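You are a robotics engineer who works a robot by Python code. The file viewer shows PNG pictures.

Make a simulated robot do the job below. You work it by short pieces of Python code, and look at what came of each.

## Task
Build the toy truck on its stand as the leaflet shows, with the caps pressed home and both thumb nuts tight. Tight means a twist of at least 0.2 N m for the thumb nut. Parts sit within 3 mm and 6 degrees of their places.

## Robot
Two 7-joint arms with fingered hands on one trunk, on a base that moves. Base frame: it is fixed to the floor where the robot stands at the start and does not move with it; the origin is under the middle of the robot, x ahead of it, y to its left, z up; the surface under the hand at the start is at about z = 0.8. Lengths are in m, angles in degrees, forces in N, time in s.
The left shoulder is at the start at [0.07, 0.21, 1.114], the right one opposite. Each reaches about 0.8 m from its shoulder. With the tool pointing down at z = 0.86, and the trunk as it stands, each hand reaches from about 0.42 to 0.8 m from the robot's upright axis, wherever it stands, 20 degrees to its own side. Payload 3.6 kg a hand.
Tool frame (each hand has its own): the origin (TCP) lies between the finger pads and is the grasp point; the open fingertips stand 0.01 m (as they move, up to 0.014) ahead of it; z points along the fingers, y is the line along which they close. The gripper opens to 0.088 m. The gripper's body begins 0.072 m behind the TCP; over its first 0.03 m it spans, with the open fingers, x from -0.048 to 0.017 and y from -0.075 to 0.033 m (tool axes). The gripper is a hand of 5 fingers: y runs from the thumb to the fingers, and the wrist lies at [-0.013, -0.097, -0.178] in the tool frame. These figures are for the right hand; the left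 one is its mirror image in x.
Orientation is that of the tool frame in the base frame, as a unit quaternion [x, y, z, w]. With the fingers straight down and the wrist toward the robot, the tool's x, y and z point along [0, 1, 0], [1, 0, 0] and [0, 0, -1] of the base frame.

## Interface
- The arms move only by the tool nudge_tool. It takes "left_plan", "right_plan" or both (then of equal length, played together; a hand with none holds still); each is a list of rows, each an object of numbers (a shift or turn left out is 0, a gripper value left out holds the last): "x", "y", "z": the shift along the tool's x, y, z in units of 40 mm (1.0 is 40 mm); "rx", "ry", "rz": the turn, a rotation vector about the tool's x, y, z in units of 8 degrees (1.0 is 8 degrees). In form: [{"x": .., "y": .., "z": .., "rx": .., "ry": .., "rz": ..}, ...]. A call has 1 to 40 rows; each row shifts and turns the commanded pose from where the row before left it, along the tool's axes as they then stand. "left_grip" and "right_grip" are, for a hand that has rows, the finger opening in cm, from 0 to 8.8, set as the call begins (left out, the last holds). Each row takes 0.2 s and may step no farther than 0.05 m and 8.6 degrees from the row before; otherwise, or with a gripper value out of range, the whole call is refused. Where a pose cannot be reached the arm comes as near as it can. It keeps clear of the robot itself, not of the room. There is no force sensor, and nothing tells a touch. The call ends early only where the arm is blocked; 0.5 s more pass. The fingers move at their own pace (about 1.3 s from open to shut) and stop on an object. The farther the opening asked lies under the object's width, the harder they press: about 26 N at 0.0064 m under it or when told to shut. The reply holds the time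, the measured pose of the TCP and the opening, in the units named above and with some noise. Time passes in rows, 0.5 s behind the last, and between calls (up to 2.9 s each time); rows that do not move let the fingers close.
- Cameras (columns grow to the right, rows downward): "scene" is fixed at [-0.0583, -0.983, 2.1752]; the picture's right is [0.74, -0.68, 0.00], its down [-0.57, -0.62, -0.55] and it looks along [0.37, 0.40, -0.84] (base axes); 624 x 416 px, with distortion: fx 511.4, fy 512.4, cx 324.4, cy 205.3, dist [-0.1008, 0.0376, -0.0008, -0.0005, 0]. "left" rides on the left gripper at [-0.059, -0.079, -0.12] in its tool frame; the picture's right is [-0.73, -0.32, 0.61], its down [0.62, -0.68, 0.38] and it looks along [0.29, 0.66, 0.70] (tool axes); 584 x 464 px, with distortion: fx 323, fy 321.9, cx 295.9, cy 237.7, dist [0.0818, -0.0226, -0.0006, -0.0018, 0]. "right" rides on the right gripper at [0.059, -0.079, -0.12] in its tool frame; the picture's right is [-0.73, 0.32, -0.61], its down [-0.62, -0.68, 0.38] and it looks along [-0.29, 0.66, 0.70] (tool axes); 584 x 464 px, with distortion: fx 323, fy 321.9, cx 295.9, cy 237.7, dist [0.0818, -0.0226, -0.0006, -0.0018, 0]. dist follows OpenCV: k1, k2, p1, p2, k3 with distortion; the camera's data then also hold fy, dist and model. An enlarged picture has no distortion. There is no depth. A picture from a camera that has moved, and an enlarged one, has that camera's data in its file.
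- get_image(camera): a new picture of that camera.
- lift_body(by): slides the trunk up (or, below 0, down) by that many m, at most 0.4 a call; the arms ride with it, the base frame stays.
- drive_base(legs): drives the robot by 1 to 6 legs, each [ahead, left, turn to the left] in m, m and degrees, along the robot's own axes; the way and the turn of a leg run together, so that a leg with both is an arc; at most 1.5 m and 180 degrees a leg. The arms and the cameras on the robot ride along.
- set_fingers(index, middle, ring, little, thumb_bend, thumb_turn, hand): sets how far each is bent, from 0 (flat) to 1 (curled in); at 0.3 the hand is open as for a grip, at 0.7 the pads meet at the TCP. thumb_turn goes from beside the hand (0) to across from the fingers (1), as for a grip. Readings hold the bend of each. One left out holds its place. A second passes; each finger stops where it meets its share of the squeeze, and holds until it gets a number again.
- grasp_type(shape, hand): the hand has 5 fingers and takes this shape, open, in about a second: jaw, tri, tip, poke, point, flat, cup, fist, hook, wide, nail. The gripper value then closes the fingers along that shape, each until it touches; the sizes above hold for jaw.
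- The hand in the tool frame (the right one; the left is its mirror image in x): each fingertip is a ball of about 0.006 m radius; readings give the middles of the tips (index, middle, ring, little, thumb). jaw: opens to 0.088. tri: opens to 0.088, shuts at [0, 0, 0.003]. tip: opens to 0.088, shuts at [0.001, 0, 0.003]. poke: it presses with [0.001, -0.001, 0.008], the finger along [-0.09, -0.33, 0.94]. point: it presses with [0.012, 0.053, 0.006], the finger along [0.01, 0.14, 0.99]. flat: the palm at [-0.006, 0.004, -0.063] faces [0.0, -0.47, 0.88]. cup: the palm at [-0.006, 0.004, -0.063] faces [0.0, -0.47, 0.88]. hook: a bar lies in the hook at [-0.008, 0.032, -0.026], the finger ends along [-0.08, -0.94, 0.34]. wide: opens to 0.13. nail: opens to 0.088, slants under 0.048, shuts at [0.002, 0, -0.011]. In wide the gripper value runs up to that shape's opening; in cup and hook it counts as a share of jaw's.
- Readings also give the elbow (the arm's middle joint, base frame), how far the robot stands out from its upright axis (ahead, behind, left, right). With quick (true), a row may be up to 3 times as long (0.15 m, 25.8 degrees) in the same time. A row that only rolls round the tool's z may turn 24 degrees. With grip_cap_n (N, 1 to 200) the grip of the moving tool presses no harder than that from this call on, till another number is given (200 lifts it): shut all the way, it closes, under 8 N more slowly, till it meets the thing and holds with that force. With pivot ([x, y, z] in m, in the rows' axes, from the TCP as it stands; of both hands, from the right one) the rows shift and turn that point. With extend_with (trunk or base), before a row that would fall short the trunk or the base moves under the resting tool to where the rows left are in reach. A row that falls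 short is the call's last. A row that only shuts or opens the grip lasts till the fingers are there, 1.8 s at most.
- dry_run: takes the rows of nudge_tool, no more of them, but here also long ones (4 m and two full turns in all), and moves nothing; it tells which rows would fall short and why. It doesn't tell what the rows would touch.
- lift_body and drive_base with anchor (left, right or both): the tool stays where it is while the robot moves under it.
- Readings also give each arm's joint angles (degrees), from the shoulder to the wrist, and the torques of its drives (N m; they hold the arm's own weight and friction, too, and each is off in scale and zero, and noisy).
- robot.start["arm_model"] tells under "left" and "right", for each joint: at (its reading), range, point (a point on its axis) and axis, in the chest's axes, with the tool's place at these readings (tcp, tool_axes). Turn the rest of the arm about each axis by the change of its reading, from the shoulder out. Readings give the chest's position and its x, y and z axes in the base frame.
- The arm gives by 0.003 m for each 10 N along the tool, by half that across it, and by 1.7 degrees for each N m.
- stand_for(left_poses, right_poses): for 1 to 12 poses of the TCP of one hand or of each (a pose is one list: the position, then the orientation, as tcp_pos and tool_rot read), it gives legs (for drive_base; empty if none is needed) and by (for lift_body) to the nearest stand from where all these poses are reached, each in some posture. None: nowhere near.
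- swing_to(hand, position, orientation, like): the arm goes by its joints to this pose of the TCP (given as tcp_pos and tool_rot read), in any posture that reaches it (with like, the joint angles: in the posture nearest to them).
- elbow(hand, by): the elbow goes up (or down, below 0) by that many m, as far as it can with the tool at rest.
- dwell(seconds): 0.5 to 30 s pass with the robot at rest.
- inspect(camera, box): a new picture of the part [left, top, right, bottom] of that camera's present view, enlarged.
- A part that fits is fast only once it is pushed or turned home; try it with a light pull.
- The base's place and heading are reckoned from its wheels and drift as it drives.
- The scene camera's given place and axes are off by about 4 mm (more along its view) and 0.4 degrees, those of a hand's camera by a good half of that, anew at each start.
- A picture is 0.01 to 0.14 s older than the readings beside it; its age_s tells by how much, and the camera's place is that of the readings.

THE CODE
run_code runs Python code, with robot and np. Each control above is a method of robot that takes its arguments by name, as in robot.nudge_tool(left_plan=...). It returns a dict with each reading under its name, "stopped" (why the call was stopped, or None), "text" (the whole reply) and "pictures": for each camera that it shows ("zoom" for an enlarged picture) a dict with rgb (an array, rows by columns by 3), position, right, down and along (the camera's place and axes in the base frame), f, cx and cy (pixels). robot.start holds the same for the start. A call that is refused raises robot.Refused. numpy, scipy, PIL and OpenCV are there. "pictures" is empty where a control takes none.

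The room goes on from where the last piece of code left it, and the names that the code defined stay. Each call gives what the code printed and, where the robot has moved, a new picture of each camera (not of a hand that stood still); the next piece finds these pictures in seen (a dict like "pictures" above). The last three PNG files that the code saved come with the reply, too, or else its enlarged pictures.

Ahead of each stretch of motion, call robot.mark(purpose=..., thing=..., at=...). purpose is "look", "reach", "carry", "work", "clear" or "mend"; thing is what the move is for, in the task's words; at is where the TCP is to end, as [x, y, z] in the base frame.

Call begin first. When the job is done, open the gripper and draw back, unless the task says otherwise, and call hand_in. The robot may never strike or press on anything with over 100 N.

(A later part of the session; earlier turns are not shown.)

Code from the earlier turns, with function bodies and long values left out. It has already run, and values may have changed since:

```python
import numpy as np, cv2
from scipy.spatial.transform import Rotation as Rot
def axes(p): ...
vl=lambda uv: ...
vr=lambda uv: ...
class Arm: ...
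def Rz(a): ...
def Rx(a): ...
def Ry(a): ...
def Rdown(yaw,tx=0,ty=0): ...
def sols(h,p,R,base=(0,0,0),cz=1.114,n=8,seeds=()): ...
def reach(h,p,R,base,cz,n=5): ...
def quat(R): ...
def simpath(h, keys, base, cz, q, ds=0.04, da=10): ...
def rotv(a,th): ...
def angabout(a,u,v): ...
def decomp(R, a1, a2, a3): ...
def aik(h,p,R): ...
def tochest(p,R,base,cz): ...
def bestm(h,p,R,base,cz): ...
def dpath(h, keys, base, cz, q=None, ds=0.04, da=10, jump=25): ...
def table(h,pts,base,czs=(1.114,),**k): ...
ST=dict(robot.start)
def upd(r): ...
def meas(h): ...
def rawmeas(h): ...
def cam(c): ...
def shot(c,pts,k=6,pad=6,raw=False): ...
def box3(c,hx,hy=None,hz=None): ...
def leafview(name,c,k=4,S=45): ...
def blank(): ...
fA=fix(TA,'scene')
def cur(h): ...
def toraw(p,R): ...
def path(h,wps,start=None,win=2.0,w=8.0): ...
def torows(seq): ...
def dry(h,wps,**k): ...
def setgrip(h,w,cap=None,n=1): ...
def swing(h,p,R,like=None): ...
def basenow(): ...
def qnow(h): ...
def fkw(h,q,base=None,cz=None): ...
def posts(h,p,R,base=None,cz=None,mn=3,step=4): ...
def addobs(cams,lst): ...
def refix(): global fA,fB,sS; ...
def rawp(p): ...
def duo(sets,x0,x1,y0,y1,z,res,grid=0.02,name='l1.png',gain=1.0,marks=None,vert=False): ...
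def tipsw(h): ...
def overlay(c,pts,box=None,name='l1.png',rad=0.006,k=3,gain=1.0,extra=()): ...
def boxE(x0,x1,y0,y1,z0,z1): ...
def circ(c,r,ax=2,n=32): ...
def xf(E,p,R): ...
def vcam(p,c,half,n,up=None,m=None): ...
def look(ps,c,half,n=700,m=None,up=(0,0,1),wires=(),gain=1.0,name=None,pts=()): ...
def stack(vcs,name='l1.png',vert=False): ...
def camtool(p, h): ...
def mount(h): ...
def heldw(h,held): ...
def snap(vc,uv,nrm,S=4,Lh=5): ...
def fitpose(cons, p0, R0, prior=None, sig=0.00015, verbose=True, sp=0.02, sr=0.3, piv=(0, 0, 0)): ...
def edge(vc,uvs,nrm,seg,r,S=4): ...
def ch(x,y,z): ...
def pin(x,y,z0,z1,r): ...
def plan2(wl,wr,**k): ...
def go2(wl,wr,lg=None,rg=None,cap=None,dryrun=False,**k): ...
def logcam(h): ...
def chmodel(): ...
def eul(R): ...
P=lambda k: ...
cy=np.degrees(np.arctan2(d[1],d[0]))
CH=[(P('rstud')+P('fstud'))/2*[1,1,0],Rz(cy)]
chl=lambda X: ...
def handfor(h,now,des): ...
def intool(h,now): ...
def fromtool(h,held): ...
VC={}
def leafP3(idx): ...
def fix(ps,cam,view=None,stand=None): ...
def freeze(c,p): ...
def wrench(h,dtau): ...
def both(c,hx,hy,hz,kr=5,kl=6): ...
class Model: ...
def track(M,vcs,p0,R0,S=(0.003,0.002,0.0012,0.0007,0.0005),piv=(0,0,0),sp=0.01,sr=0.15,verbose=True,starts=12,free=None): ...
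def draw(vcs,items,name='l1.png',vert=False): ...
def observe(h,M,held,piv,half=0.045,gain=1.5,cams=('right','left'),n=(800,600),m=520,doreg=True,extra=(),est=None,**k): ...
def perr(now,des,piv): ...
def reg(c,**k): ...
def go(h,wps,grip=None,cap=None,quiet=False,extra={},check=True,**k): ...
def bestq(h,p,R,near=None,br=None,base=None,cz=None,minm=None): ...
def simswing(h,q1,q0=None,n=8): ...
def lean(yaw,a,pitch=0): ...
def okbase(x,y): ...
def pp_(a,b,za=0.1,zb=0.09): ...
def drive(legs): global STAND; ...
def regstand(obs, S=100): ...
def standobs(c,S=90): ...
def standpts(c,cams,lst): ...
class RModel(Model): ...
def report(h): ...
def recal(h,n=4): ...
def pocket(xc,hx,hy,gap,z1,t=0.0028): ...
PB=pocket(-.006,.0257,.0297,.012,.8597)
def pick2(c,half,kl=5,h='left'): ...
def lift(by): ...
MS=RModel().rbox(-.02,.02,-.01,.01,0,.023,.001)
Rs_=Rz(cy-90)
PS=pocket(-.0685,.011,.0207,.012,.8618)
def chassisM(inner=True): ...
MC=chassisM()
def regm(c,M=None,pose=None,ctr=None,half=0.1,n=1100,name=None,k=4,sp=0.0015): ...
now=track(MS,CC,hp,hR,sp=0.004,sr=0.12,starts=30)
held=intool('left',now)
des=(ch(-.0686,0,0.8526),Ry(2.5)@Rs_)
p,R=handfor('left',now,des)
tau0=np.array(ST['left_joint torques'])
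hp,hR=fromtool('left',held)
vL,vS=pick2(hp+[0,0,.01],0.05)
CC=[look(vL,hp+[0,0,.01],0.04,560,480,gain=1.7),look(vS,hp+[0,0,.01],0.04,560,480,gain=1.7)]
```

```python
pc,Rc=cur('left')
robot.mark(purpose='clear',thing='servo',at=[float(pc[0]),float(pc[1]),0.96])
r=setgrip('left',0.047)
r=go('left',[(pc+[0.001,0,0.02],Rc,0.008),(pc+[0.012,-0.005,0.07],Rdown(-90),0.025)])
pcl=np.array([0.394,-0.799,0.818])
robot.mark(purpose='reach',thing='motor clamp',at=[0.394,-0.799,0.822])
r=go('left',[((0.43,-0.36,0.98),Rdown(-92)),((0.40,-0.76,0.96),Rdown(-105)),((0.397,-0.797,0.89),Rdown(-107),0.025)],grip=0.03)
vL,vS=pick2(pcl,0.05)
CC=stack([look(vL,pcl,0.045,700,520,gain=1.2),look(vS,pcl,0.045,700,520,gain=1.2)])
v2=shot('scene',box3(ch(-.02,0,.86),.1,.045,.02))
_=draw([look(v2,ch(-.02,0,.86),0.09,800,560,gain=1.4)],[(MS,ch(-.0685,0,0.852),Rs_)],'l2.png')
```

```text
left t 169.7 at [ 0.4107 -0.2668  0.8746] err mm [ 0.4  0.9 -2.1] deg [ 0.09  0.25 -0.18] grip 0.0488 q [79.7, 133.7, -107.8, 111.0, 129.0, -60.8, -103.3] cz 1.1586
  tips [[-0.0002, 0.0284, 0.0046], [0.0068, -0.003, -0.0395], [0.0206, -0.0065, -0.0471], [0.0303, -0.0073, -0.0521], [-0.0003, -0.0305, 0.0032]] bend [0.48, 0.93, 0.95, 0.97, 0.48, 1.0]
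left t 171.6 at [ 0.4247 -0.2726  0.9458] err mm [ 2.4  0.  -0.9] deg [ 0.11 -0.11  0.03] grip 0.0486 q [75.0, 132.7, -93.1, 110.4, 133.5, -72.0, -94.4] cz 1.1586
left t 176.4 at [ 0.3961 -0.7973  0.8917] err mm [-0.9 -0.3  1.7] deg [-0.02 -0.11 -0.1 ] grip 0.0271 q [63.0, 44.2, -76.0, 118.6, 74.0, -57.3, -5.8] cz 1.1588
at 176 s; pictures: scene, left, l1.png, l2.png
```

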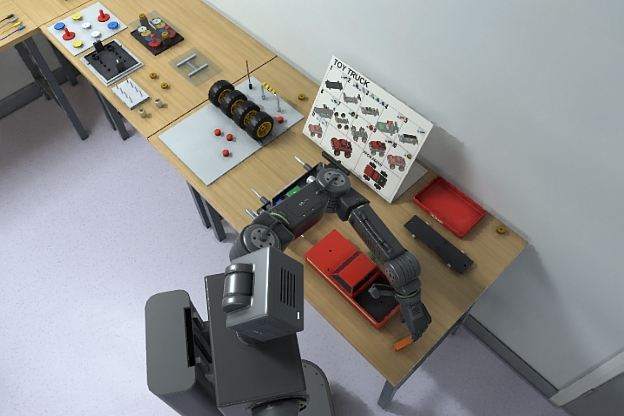

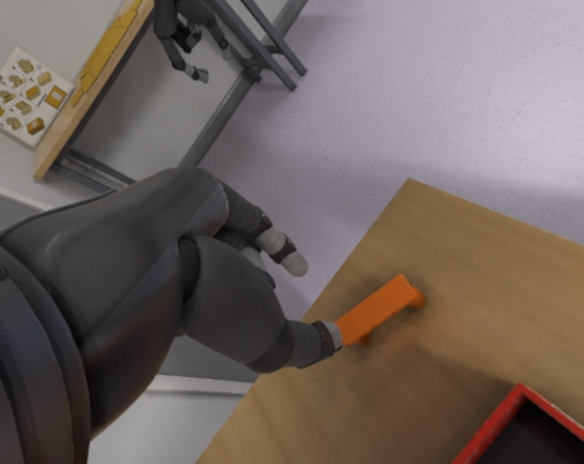

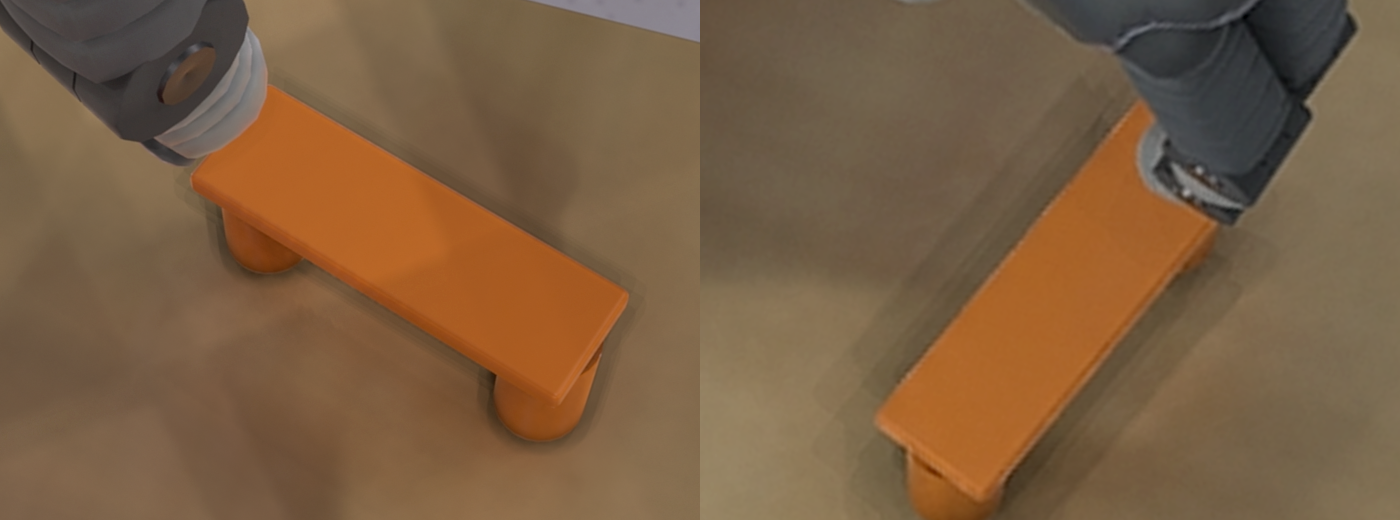

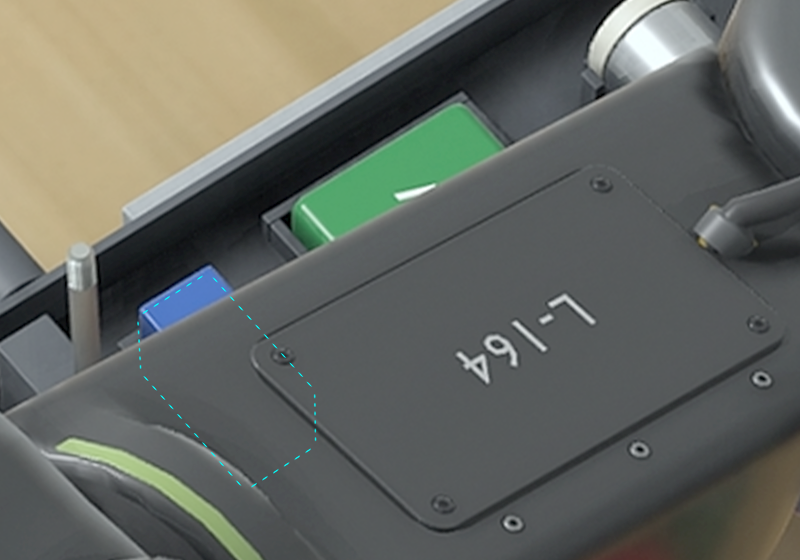

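```python
def clampM(h,hw=.0075,hl=.0275,r=.0058):
    M=RModel().rbox(-hl,hl,-hw,hw,h,h+.003,.0006)
    for s in(-1,1): M.tube((s*.0225,0,0),(s*.0225,0,h),r,8).ring((s*.0225,0,0),r,2,-1,20,True)
    return M
CC=[look(vL,pcl-[0,0,.005],0.045,700,520,gain=1.2),look(fA,pcl-[0,0,.005],0.045,700,520,gain=1.2)]
est=(np.array([0.392,-0.7995,0.7993]),Rz(-16))
for h in(.017,.019,.021):
    print(h,end=' '); o=track(clampM(h),CC,*est,sp=[.01,.01,.0002],sr=[.001,.001,.1],starts=6)
MK=clampM(.019); now=track(MK,CC,*est,sp=[.01,.01,.0002],sr=[.001,.001,.1],starts=8); _=draw(CC,[(MK,*now)]); print(now[0],eul(now[1]))
```

```text
0.017 track dp [-2.8 -3.   0.1] +- [0.2 0.2 0.3] drot [ 0.  -0.  -0.3] +- [0.1 0.1 0.5] score [0.36 0.37]
0.019 track dp [-3.8 -2.3  0. ] +- [0.2 0.2 0.3] drot [-0.  0.  0.] +- [0.1 0.1 0.5] score [0.45 0.32]
0.021 track dp [-3.  -1.9 -0.2] +- [0.2 0.2 0.3] drot [-0.   0.   0.1] +- [0.1 0.1 0.5] score [0.38 0.33]
track dp [-3.8 -2.3  0. ] +- [0.2 0.2 0.3] drot [-0.  0.  0.] +- [0.1 0.1 0.5] score [0.45 0.32]
[ 0.3882 -0.8018  0.7993] [ -0.01   0.   -15.97]
at 176 s; pictures: l1.png
```

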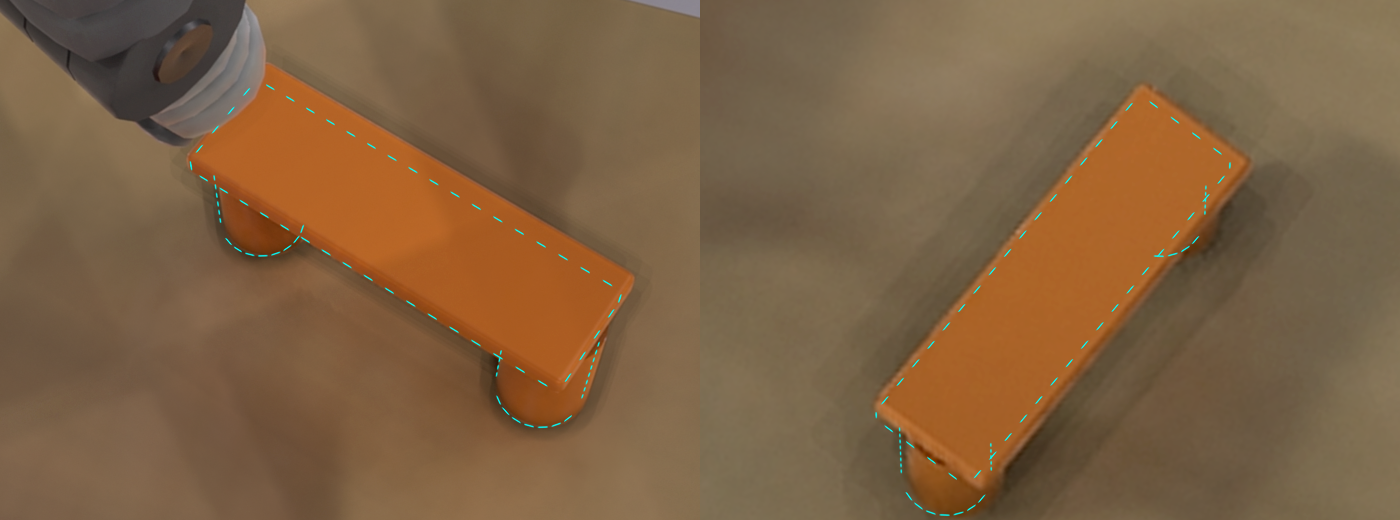

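```python
import io,contextlib,re
def tscore(M,vcs,p,R,**k):
    f=io.StringIO()
    with contextlib.redirect_stdout(f): o=track(M,vcs,p,R,**k)
    return np.mean([float(x) for x in re.findall(r'[\d.]+',f.getvalue().split('score')[1])]),o
out=[]
for h in(.018,.019,.020,.021,.022):
  for hw in(.0075,.008,.0085):
    for hl in(.0275,.0285):
        M=clampM(h,hw,hl); s=[tscore(M,[v],now[0]+[0.0005,0,0],now[1],sp=[.01,.01,.0002],sr=[.001,.001,.1],starts=3) for v in CC]
        out.append((round(s[0][0]+s[1][0],2),h,hw,hl,s[0][1][0].round(4),s[1][1][0].round(4)))
out.sort(key=lambda o:-o[0])
for o in out[:5]: print(o)
MK=clampM(*out[0][1:4]); nows=[track(MK,[v],now[0],now[1],sp=[.01,.01,.0002],sr=[.001,.001,.1],starts=5) for v in CC]
for v,n_ in zip(CC,nows): draw([v],[(MK,*n_)])
stack(CC); print([eul(n_[1]) for n_ in nows])
```

```text
(np.float64(1.19), 0.021, 0.0085, 0.0275, array([ 0.3877, -0.802 ,  0.7994]), array([ 0.3884, -0.8025,  0.7993]))
(np.float64(1.14), 0.022, 0.0085, 0.0275, array([ 0.3876, -0.8018,  0.7994]), array([ 0.3882, -0.8026,  0.7993]))
(np.float64(1.13), 0.02, 0.0085, 0.0275, array([ 0.3876, -0.8022,  0.7994]), array([ 0.3885, -0.8024,  0.7993]))
(np.float64(1.13), 0.021, 0.0085, 0.0285, array([ 0.3881, -0.8022,  0.7994]), array([ 0.3885, -0.8025,  0.7993]))
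(np.float64(1.09), 0.022, 0.008, 0.0275, array([ 0.3876, -0.8023,  0.7994]), array([ 0.3882, -0.8029,  0.7993]))
track dp [-0.5 -0.3  0.1] +- [0.2 0.2 0.4] drot [-0.  -0.   0.2] +- [0.1 0.1 0.5] score [0.62]
track dp [ 0.2 -0.8  0. ] +- [0.3 0.2 0.4] drot [ 0.  -0.   0.6] +- [0.1 0.1 0.5] score [0.57]
[array([ -0.01,  -0.  , -15.78]), array([ -0.01,  -0.  , -15.34])]
at 176 s; pictures: l1.png
```

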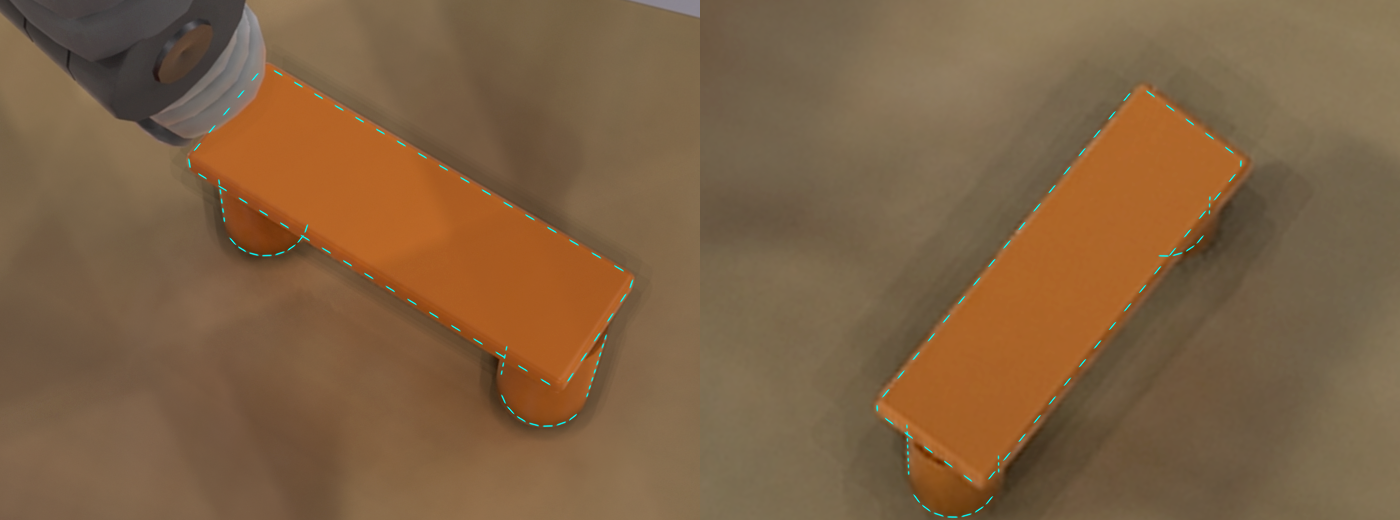

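```python
recal('left'); T=np.array(ST['left_fingertips']); print(T[[0,4]])
now=(np.array([0.3880,-0.8022,0.7993]),Rz(-15.6))
Rg=Rdown(-105.6); g=now[0]*[1,1,0]+[0,0,0.8248]+Rg@[0,0.001,0]
r=go('left',[(g+[0,0,0.025],Rg,0.02),(g,Rg,0.007)])
v0=shot('left',box3(now[0]+[0,0,.015],0.035,0.03,0.02),k=5)
r=setgrip('left',0.0115); held=intool('left',now)
robot.mark(purpose='carry',thing='motor clamp',at=[0.545,-0.2655,0.889])
r=go('left',[(g+[0,0,0.016],Rg,0.008),(g+[0.002,0.005,0.07],Rg,0.025)])
print(ST['left_fingertips'])
hp,hR=fromtool('left',held); vL=shot('left',box3(hp+[0,0,.015],0.035,0.03,0.02),k=5)
a=look(v0,now[0]+[0,0,.015],0.04,600,460,gain=1.3); b=look(vL,hp+[0,0,.015],0.04,600,460,gain=1.3)
draw([a],[(MK,*now)]); draw([b],[(MK,hp,hR)]); _=stack([a,b])
```

```text
recal [ 0.4  0.3 -0.7]
[[ 0.0001  0.0204  0.0039]
 [-0.0001 -0.0218  0.0033]]
left t 178.3 at [ 0.3858 -0.8035  0.8276] err mm [-1.9 -0.4  2.8] deg [ 0.    0.   -0.35] grip 0.0271 q [56.0, 41.7, -79.6, 114.4, 65.1, -51.7, -5.5] cz 1.1588
left t 179.6 at [ 0.3858 -0.8035  0.8276] err mm [-1.9 -0.4  2.8] deg [ 0.    0.   -0.35] grip 0.0129 q [56.0, 41.7, -79.6, 114.4, 65.1, -51.7, -5.4] cz 1.1588
  tips [[-0.0003, 0.0106, 0.0032], [0.0064, -0.0033, -0.0447], [0.0219, -0.0056, -0.0501], [0.03, -0.0064, -0.0547], [0.0004, -0.0144, 0.0016]] bend [0.65, 0.96, 0.98, 0.99, 0.63, 1.0]
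left t 181.6 at [ 0.3893 -0.799   0.8961] err mm [-0.4 -0.9  1.3] deg [ 0.    0.   -0.35] grip 0.0128 q [63.0, 43.9, -76.0, 120.3, 72.0, -58.0, -2.3] cz 1.1622
[[-0.0018, 0.0108, 0.0034], [0.0074, -0.0017, -0.0495], [0.0207, -0.0028, -0.0543], [0.0306, -0.0048, -0.059], [-0.0006, -0.0145, 0.0016]]
at 182 s; pictures: scene, left, l1.png
```

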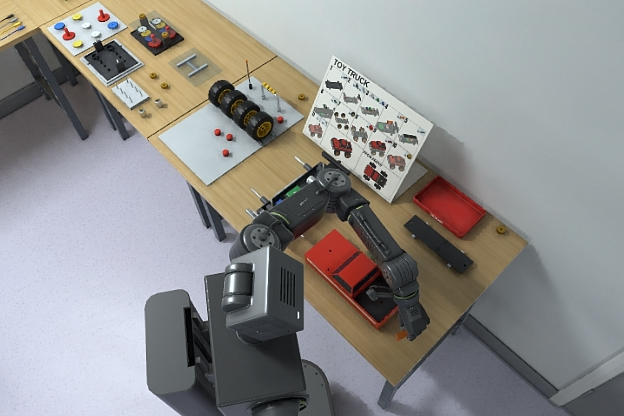

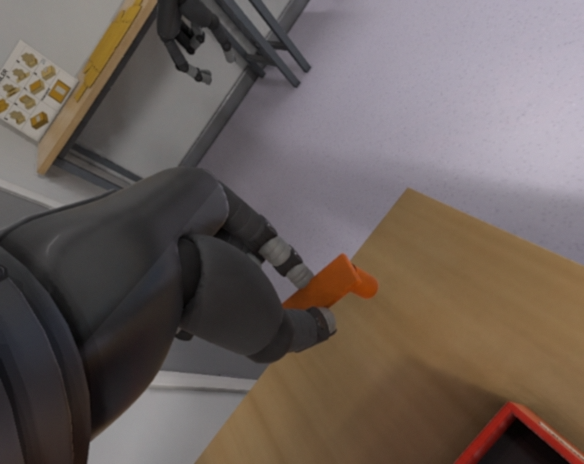

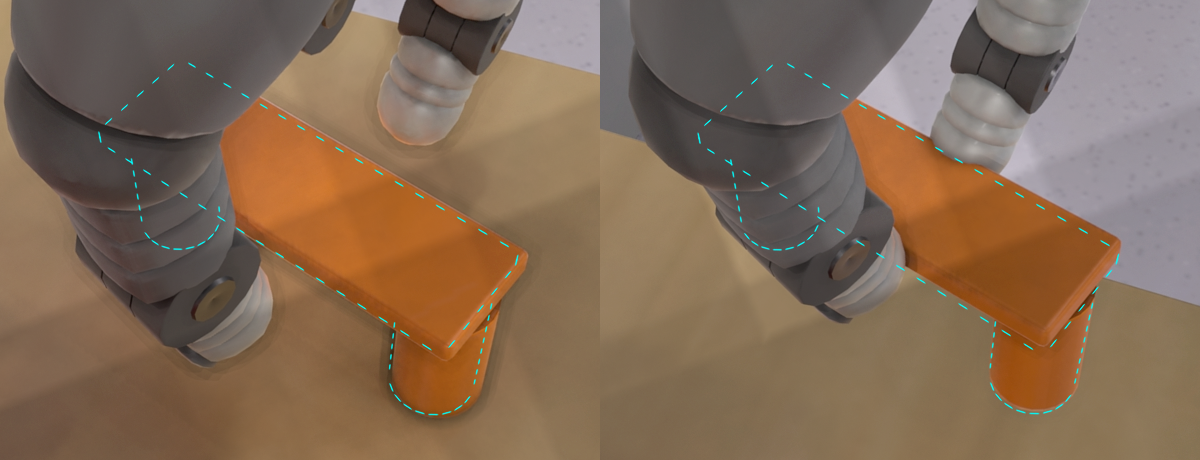

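```python
MK=clampM(.0205,.0085,.028,.006)
Rk=Rz(cy); des=(ch(.0617,0,0.879),Rk); p,R=handfor('left',(hp,hR),des)
r=go('left',[((0.41,-0.74,0.965),Rdown(-103)),(p+[-0.008,-0.05,0.065],R),(p+[0,0,0.025],R,0.018),(p,R,0.01)])
KP=xf(pin(.0841,0,.861,.8702,.003)+pin(.0393,0,.861,.8702,.003),*CH)
regm('left',ctr=ch(.03,0,.865),half=0.1,n=900)
hp,hR=fromtool('left',held); vL,vS=pick2(hp+[0,0,.005],0.05)
CC=[look(vL,hp+[0,0,.003],0.045,700,600,gain=1.5),look(vS,hp+[0,0,.003],0.045,640,600,gain=1.5)]
now=track(MK,CC,hp,hR,sp=0.004,sr=0.1,starts=24); e,a=perr(now,des,(0,0,0)); _=draw(CC,[(MK,*now),KP])
```

```text
left t 187.5 at [ 0.5463 -0.2676  0.9054] err mm [ 1.1 -1.2  0.9] deg [-0.    0.11 -0.46] grip 0.0124 q [63.2, 108.8, -88.4, 83.9, 141.5, -69.6, -100.7] cz 1.1571
regm left moved [ 1.96 -0.67  0.78] [ 0.03 -0.04 -0.04]
track dp [ 2.3 -1.1 -0.7] +- [0.2 0.3 0.3] drot [3.4 4.1 1.2] +- [0.9 0.7 0.5] score [0.39 0.47]
off target mm [ 2.3 -1.1 -0.7] deg [3.4 4.1 1.2]
at 187 s; pictures: scene, left, l1.png
```

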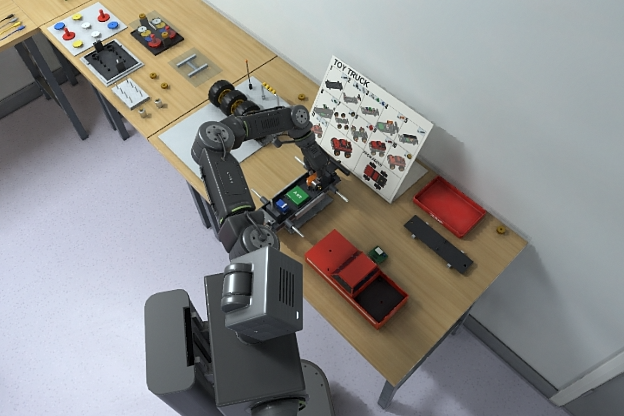

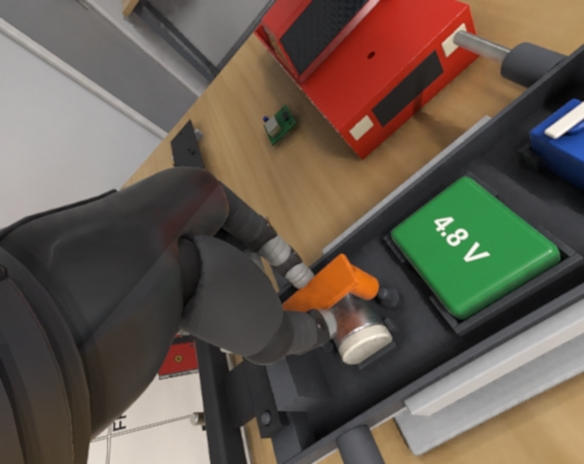

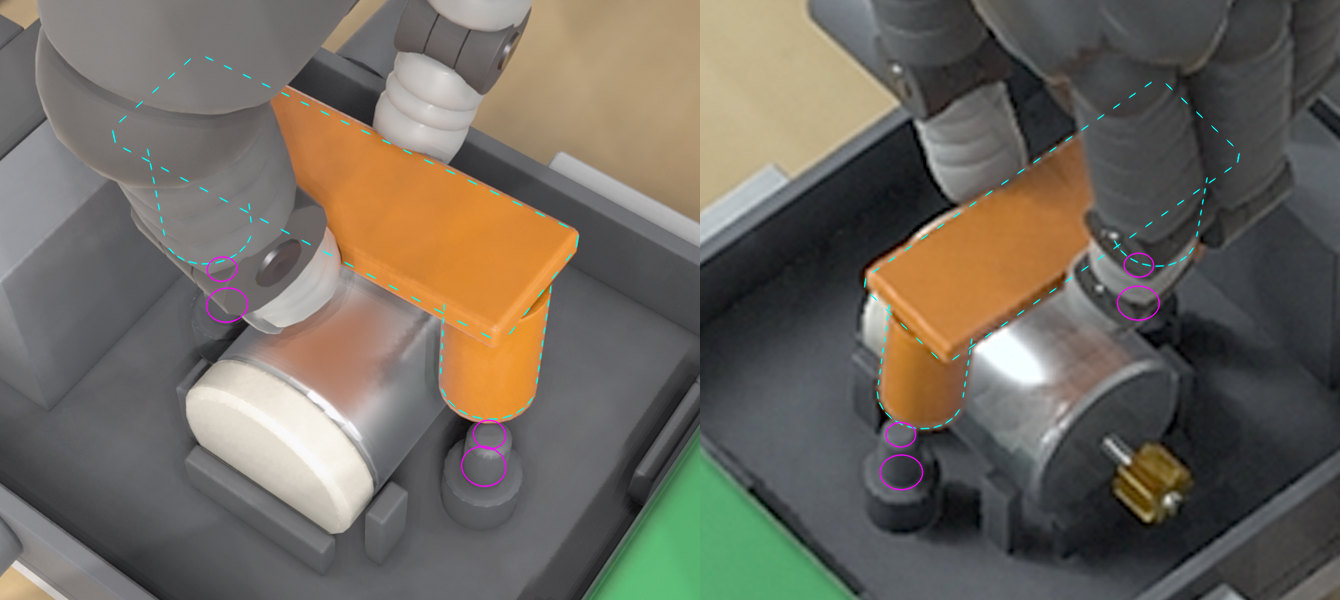

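```python
held=intool('left',now); des=(ch(.0617,0,0.8725),Rk); p,R=handfor('left',now,des)
r=go('left',[(p,R,0.002,1.5)])
regm('left',ctr=ch(.03,0,.865),half=0.1,n=900)
hp,hR=fromtool('left',held); vL,vS=pick2(hp+[0,0,.005],0.05)
CC=[look(vL,hp+[0,0,.005],0.04,700,560,gain=1.5),look(vS,hp+[0,0,.005],0.04,640,560,gain=1.5)]
now=track(MK,CC,hp,hR,sp=0.002,sr=0.03,starts=16); e,a=perr(now,des,(0,0,0)); _=draw(CC,[(MK,*now),KP]); e,a=perr(now,des,(-.0225,0,0))
```

```text
left t 189.3 at [ 0.5404 -0.2629  0.9002] err mm [-0.7  0.8  1.8] deg [-0.02 -0.1  -0.16] grip 0.0122 q [65.8, 110.6, -93.5, 84.3, 146.5, -67.2, -108.8] cz 1.1571
regm left moved [1.65 1.09 0.09] [ 0.02 -0.04 -0.06]
track dp [-0.5 -0.  -0.5] +- [0.2 0.3 0.2] drot [-1.9  0.4 -2.6] +- [0.8 0.5 0.5] score [0.43 0.49]
off target mm [-0.5 -0.  -0.5] deg [-1.9  0.4 -2.6]
off target mm [-0.5  1.  -0.3] deg [-1.9  0.4 -2.6]
at 189 s; pictures: scene, left, l1.png
```

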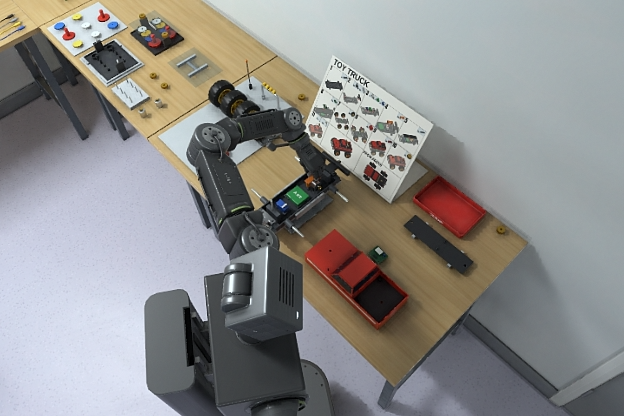

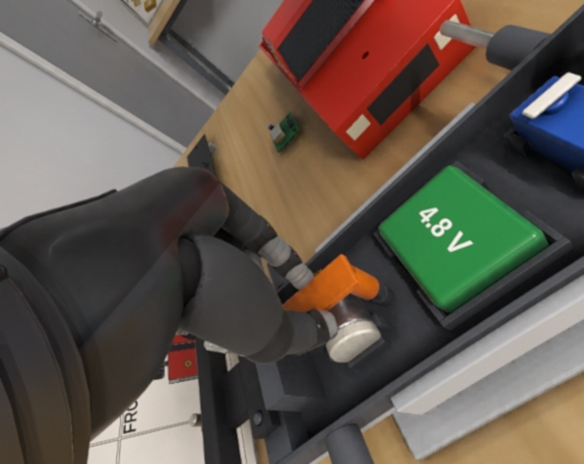

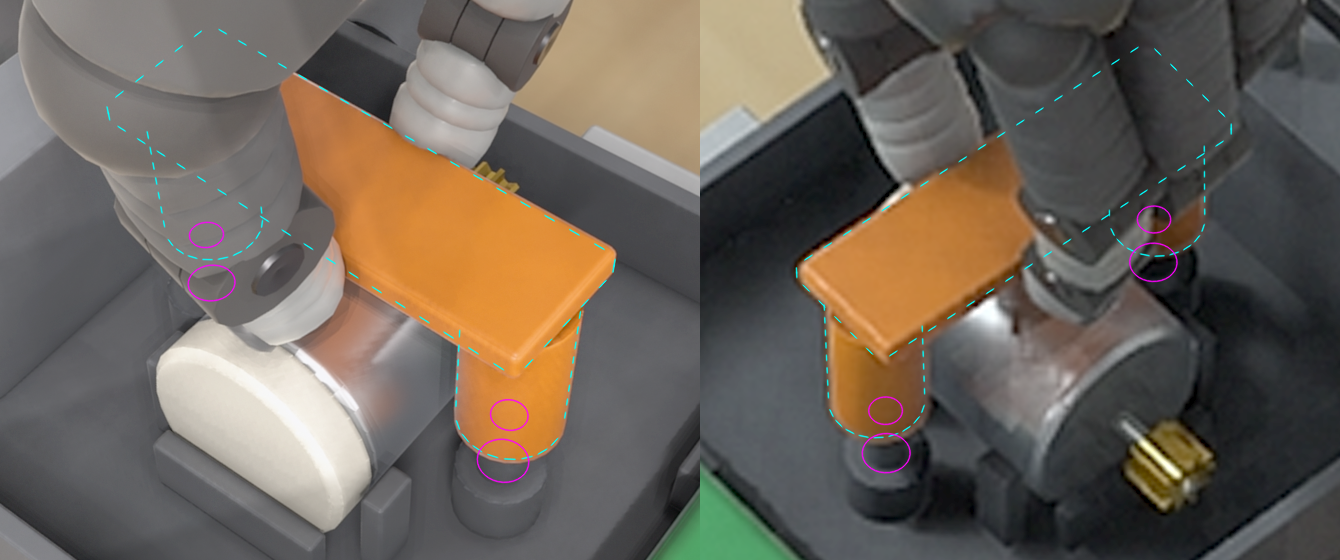

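```python
held=intool('left',now); des=(ch(.0617,0,0.872),Rk); p,R=handfor('left',now,des); tau0=np.array(ST['left_joint torques'])
r=go('left',[(p,R,0.001,1.2),(p-[0,0,0.009],R,0.0025)])
regm('left',ctr=ch(.03,0,.865),half=0.1,n=900)
hp,hR=fromtool('left',held); vL,vS=pick2(hp+[0,0,.005],0.05)
CC=[look(vL,hp+[0,0,.008],0.04,600,460,gain=1.5),look(vS,hp+[0,0,.008],0.04,600,460,gain=1.5)]
now=track(MK,CC,hp,hR,sp=0.003,sr=0.05,starts=16); e,a=perr(now,(ch(.0617,0,0.86),Rk),(0,0,0)); _=draw(CC,[(MK,*now)]); print(wrench('left',np.array(ST['left_joint torques'])-tau0))
```

```text
left t 191.8 at [ 0.5402 -0.266   0.8914] err mm [-1.2 -1.3  2. ] deg [-0.26 -0.13 -0.3 ] grip 0.0132 q [65.2, 111.2, -94.0, 86.7, 145.3, -62.9, -106.6] cz 1.1576
regm left moved [ 1.76  0.54 -1.47] [ 0.03 -0.05 -0.06]
track dp [-0.1 -0.7  2.1] +- [0.2 0.3 0.3] drot [-0.9 -1.2 -1. ] +- [0.9 0.6 0.5] score [0.41 0.4 ]
off target mm [-0.1 -0.7  5.1] deg [-0.9 -1.2 -1. ]
[ 0.8 -1.2 -5.7]
at 192 s; pictures: scene, left, l1.png
```

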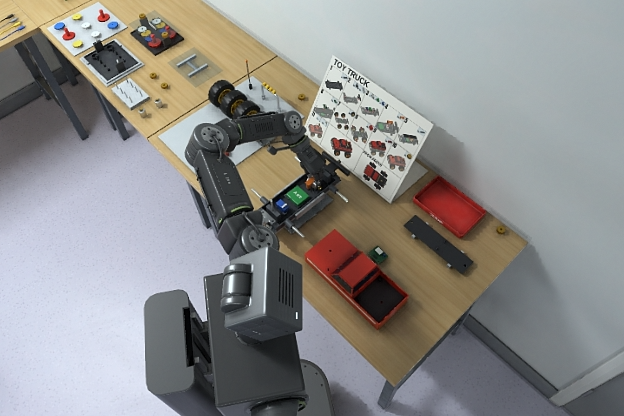

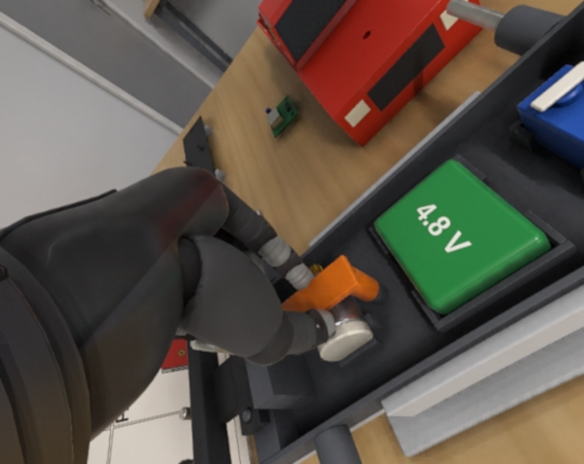

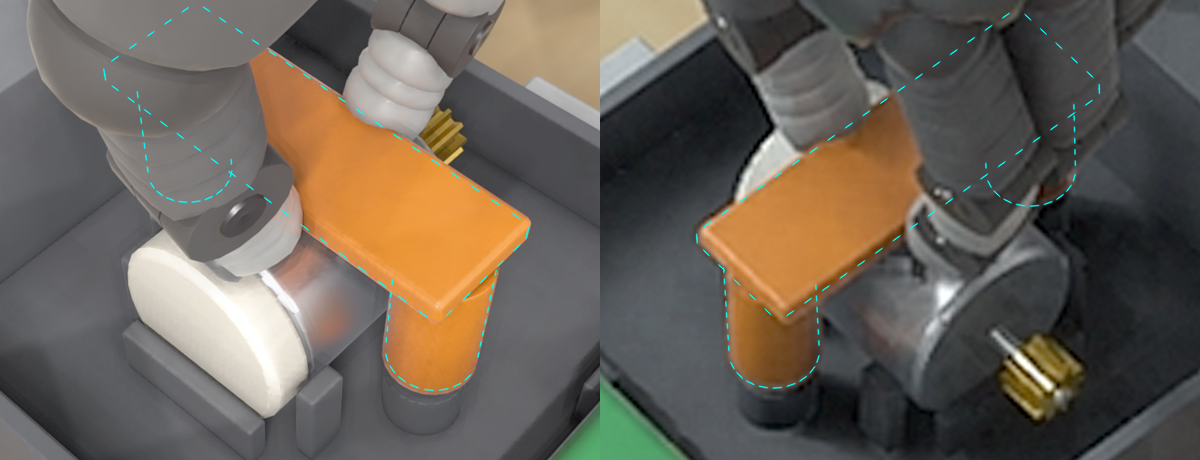

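```python
pc,Rc=cur('left')
r=setgrip('left',0.023)
robot.mark(purpose='work',thing='motor clamp',at=[0.5453,-0.2655,0.893])
Rp=Ry(-3)@Rdown(cy-90); tg=ch(.0617,0,0.884)+[0,0,0.006]-Rp@[0,-0.001,0.003]+(pc-(now[0]+[0,0,0]))*[0,0,0]
r=go('left',[(pc+[0,0,0.008],Rc,0.006),(tg+[0,0,0.013],Rp,0.006,3)])
r=setgrip('left',0.0); tau0=np.array(ST['left_joint torques'])
r=go('left',[(tg+[0,0,0.006],Rp,0.004),(tg-[0,0,0.006],Rp,0.002)]); print(wrench('left',np.array(ST['left_joint torques'])-tau0),ST['left_fingertips'])
regm('left',ctr=ch(.03,0,.865),half=0.1,n=900)
Kseat=(ch(.0617,0,0.8605),Rk); vL,vS=pick2(Kseat[0]+[0,0,.005],0.05)
CC=[look(vL,Kseat[0]+[0,0,.012],0.04,600,460,gain=1.5),look(vS,Kseat[0]+[0,0,.012],0.04,600,460,gain=1.5)]
now=track(MK,CC,*Kseat,sp=0.003,sr=0.05,starts=16); _=draw(CC,[(MK,*now)])
```

```text
left t 193.6 at [ 0.5409 -0.2659  0.8906] err mm [-0.5 -1.2  1.2] deg [-0.15 -0.02 -0.3 ] grip 0.0241 q [65.1, 111.2, -94.1, 86.8, 145.3, -62.8, -106.6] cz 1.1578
  tips [[-0.0001, 0.0161, 0.0031], [0.007, -0.0035, -0.0455], [0.021, -0.0067, -0.0516], [0.0314, -0.006, -0.0558], [0.0001, -0.0217, 0.0017]] bend [0.6, 0.97, 0.99, 1.0, 0.57, 1.0]
left t 195.2 at [ 0.545  -0.2673  0.9061] err mm [-0.1 -0.9  0.1] deg [ 0.03  0.14 -0.11] grip 0.0212 q [63.8, 110.7, -89.4, 86.2, 142.1, -66.5, -102.5] cz 1.1578
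left t 196.6 at [ 0.5448 -0.2674  0.9064] err mm [-0.3 -1.   0.4] deg [ 0.03  0.14 -0.11] grip 0.0004 q [63.8, 110.8, -89.4, 86.4, 142.1, -66.4, -102.5] cz 1.1578
  tips [[-0.005, -0.012, -0.003], [0.0085, -0.0043, -0.0431], [0.0217, -0.006, -0.0491], [0.0292, -0.0068, -0.0547], [0.0053, 0.0063, -0.0028]] bend [0.76, 0.95, 0.97, 0.98, 0.77, 1.0]
left t 199.4 at [ 0.5455 -0.2673  0.8872] err mm [ 0.4 -0.9  0.2] deg [ 0.03  0.14 -0.11] grip 0.0004 q [63.9, 109.3, -92.5, 85.4, 143.2, -64.2, -104.8] cz 1.1578
[ 0.1 -0.3 -0.7] [[-0.0045, -0.0173, -0.0067], [0.0076, 0.0015, -0.0433], [0.0205, -0.0032, -0.0531], [0.0313, -0.0054, -0.0567], [0.0033, 0.0119, -0.0051]]
regm left moved [1.45 0.71 0.84] [ 0.02 -0.05 -0.07]
track dp [-1.5 -0.9  0.3] +- [0.2 0.3 0.2] drot [-1.4  0.1  0.2] +- [0.7 0.6 0.4] score [0.61 0.27]
at 200 s; pictures: scene, left, l1.png
```

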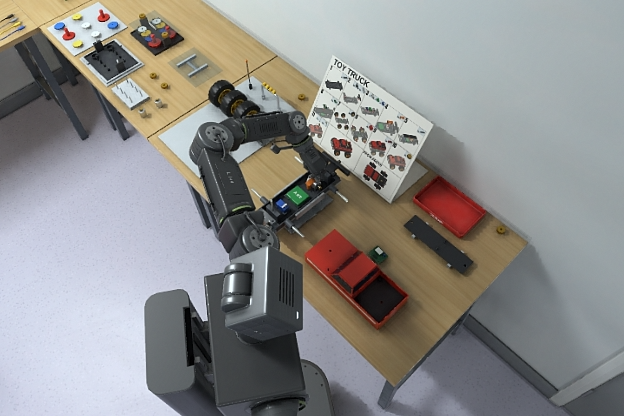

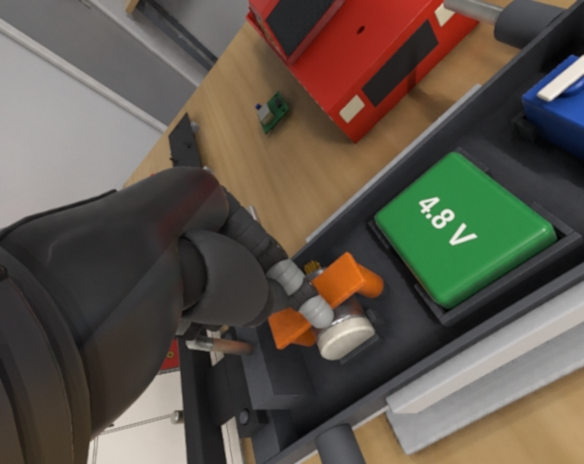

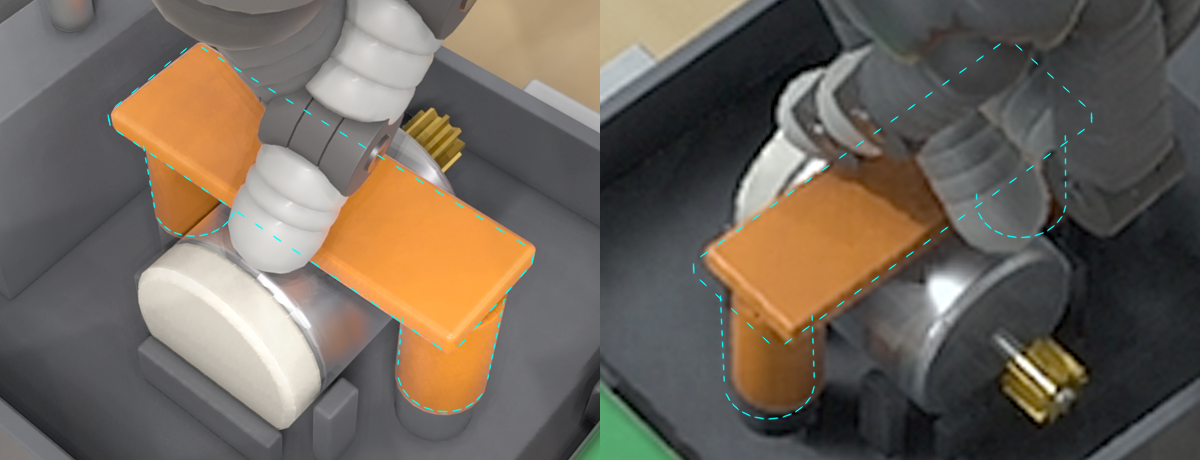

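```python
robot.mark(purpose='mend',thing='motor clamp',at=[0.5453,-0.2655,0.893])
r=go('left',[(tg+[0,0,0.018],Rp,0.01)],grip=0.01)
r=upd(robot.grasp_type(shape='poke',hand='left')); print(r['left_fingertips'])
bc=np.array(r['left_fingertips'][0]); tg=ch(.0617,0.0005,0.884)+[0,0,0.006]-Rp@bc; tau0=np.array(ST['left_joint torques'])
robot.mark(purpose='work',thing='motor clamp',at=[float(x) for x in tg])
r=go('left',[(tg+[0,0,0.004],Rp,0.005),(tg-[0,0,0.0055],Rp,0.002)]); print(wrench('left',np.array(ST['left_joint torques'])-tau0),ST['left_fingertips'][0])
regm('left',ctr=ch(.03,0,.865),half=0.1,n=900)
vL,vS=pick2(Kseat[0]+[0,0,.005],0.05)
CC=[look(vL,Kseat[0]+[0,0,.012],0.04,600,460,gain=1.5),look(vS,Kseat[0]+[0,0,.012],0.04,600,460,gain=1.5)]
now=track(MK,CC,*Kseat,sp=0.003,sr=0.05,starts=16); _=draw(CC,[(MK,*now)])
```

```text
left t 201.0 at [ 0.5444 -0.2669  0.9109] err mm [-0.7 -0.5 -0.1] deg [ 0.03  0.14 -0.11] grip 0.0123 q [63.8, 111.0, -88.7, 86.4, 141.8, -67.1, -102.0] cz 1.1578
[[-0.0014, 0.0063, 0.0036], [0.0077, -0.0024, -0.0352], [0.0204, -0.006, -0.0415], [0.032, -0.0072, -0.0455], [-0.0097, 0.001, -0.0316]]
left t 204.8 at [ 0.5479 -0.2622  0.8952] err mm [ 1.6 -3.6  7. ] deg [-0.19 -0.09 -0.12] grip 0.0001 q [64.2, 109.3, -91.8, 83.6, 143.5, -66.1, -105.3] cz 1.1581
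[ -2.4   0.9 -11.7] [-0.0024, -0.001, 0.0016]
regm left moved [1.55 1.18 0.92] [0.01 0.01 0.02]
track dp [ 0.2 -0.4 -0.7] +- [0.2 0.2 0.2] drot [-0.8  0.8 -0.6] +- [0.7 0.5 0.4] score [0.51 0.48]
at 205 s; pictures: scene, left, l1.png
```

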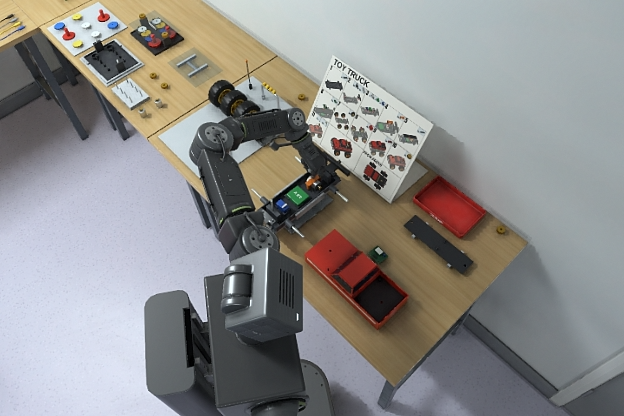

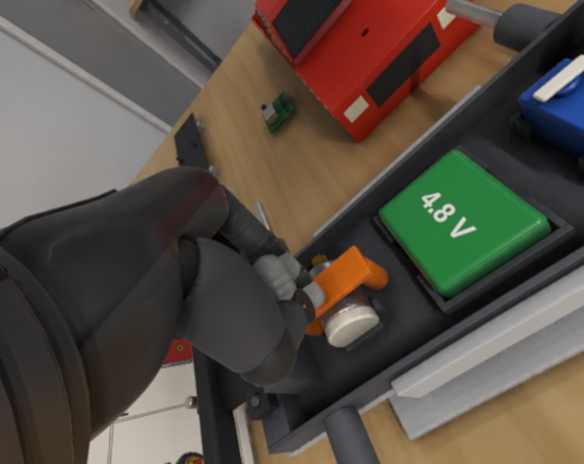

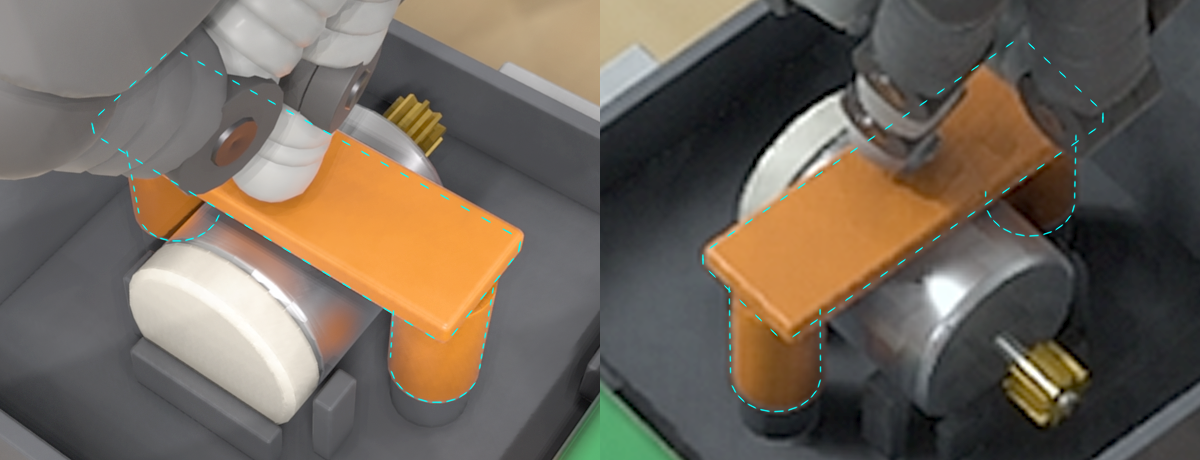

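```python
robot.mark(purpose='clear',thing='motor clamp',at=[0.545,-0.275,0.96])
r=go('left',[(tg+[0,0,0.012],Rp,0.008),(tg+[-0.003,-0.015,0.075],Rp,0.028)])
r=upd(robot.grasp_type(shape='tri',hand='left')); print(r['left_fingertips'])
d0=(np.array([0.6956,-0.6631,0.8105]),Rz(91.04))   # deck frame: +x toward the rear hole
robot.mark(purpose='reach',thing='deck',at=[0.6956,-0.6631,0.8135])
w=[((0.58,-0.42,0.97),Rdown(-65)),((0.69,-0.655,0.90),Rdown(1)),((0.6956,-0.6631,0.86),Rdown(1),0.018)]
r=go('left',w,grip=0.069); print(ST['left_fingertips'])
MD=Model().box(-.116,.116,-.02875,.02875,0,.002,step=0.004,skip=(2,)).ring((.105,0,.002),.0038,n=40).ring((-.105,0,.002),.0038,n=40)
for s in(-1,1): MD.tube((-.012,s*.018,.006),(-.012,s*.018,.011),.002,3)
pL=fix(cam('left'),'left'); dL=shot('left',box3(d0[0],.035,.12,.005),k=4); dS=shot('scene',box3(d0[0],.035,.12,.005))
CC=[look(dL,d0[0]+[0,-.03,0],0.13,1100,500,up=(1,0,0),gain=1.6),look(dS,d0[0],0.13,1100,420,up=(1,0,0),gain=1.6)]
nows=[track(MD,[v],*d0,sp=[.01,.01,.0002],sr=[.001,.001,.02],starts=5) for v in CC]
for v,n_ in zip(CC,nows): draw([v],[(MD,*n_)])
_=stack(CC,vert=True)
r=dry('left',[((0.6956,-0.6631,0.8135),Rdown(1)),((0.69,-0.66,0.9),Rdown(1)),((0.62,-0.52,0.99),Rdown(-30)),((0.484,-0.267,0.99),Rdown(-89)),((0.484,-0.267,0.89),Rdown(-89))])
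```

```text
left t 206.7 at [ 0.5437 -0.2743  0.9684] err mm [ 0.3 -0.7 -0.3] deg [ 0.03  0.25 -0.11] grip 0.0001 q [63.7, 114.5, -78.9, 89.8, 139.2, -73.3, -94.2] cz 1.1575
[[-0.0054, 0.0475, 0.0034], [0.0086, 0.045, 0.0045], [0.0209, -0.0067, -0.0458], [0.0304, -0.007, -0.0523], [0.0006, -0.0487, 0.0014]]
left t 212.6 at [ 0.6932 -0.6638  0.862 ] err mm [-2.4 -0.7  2. ] deg [-0.08 -0.24 -0.12] grip 0.069 q [63.2, 49.5, -73.1, 90.1, 36.8, -74.9, 76.6] cz 1.1611
[[-0.0071, 0.0402, 0.0045], [0.008, 0.041, 0.0029], [0.0215, -0.0057, -0.047], [0.0304, -0.007, -0.0523], [0.0, -0.0408, 0.0026]]
track dp [ 2.   0.2 -0.2] +- [0.1 0.2 0.2] drot [-0. -0. -0.] +- [0.1 0.1 0.1] score [0.5]
track dp [-0.3  0.3  0. ] +- [0.2 0.2 0.4] drot [ 0. -0.  0.] +- [0.1 0.1 0.1] score [0.48]
dry 20 rows: every row is in reach
left fingertips at the last pose, as now bent (base frame): [[0.479, -0.299, 0.887], [0.494, -0.3, 0.888], [0.507, -0.253, 0.938], [0.517, -0.252, 0.943], [0.486, -0.218, 0.889]]
at 213 s; pictures: scene, left, l1.png
```

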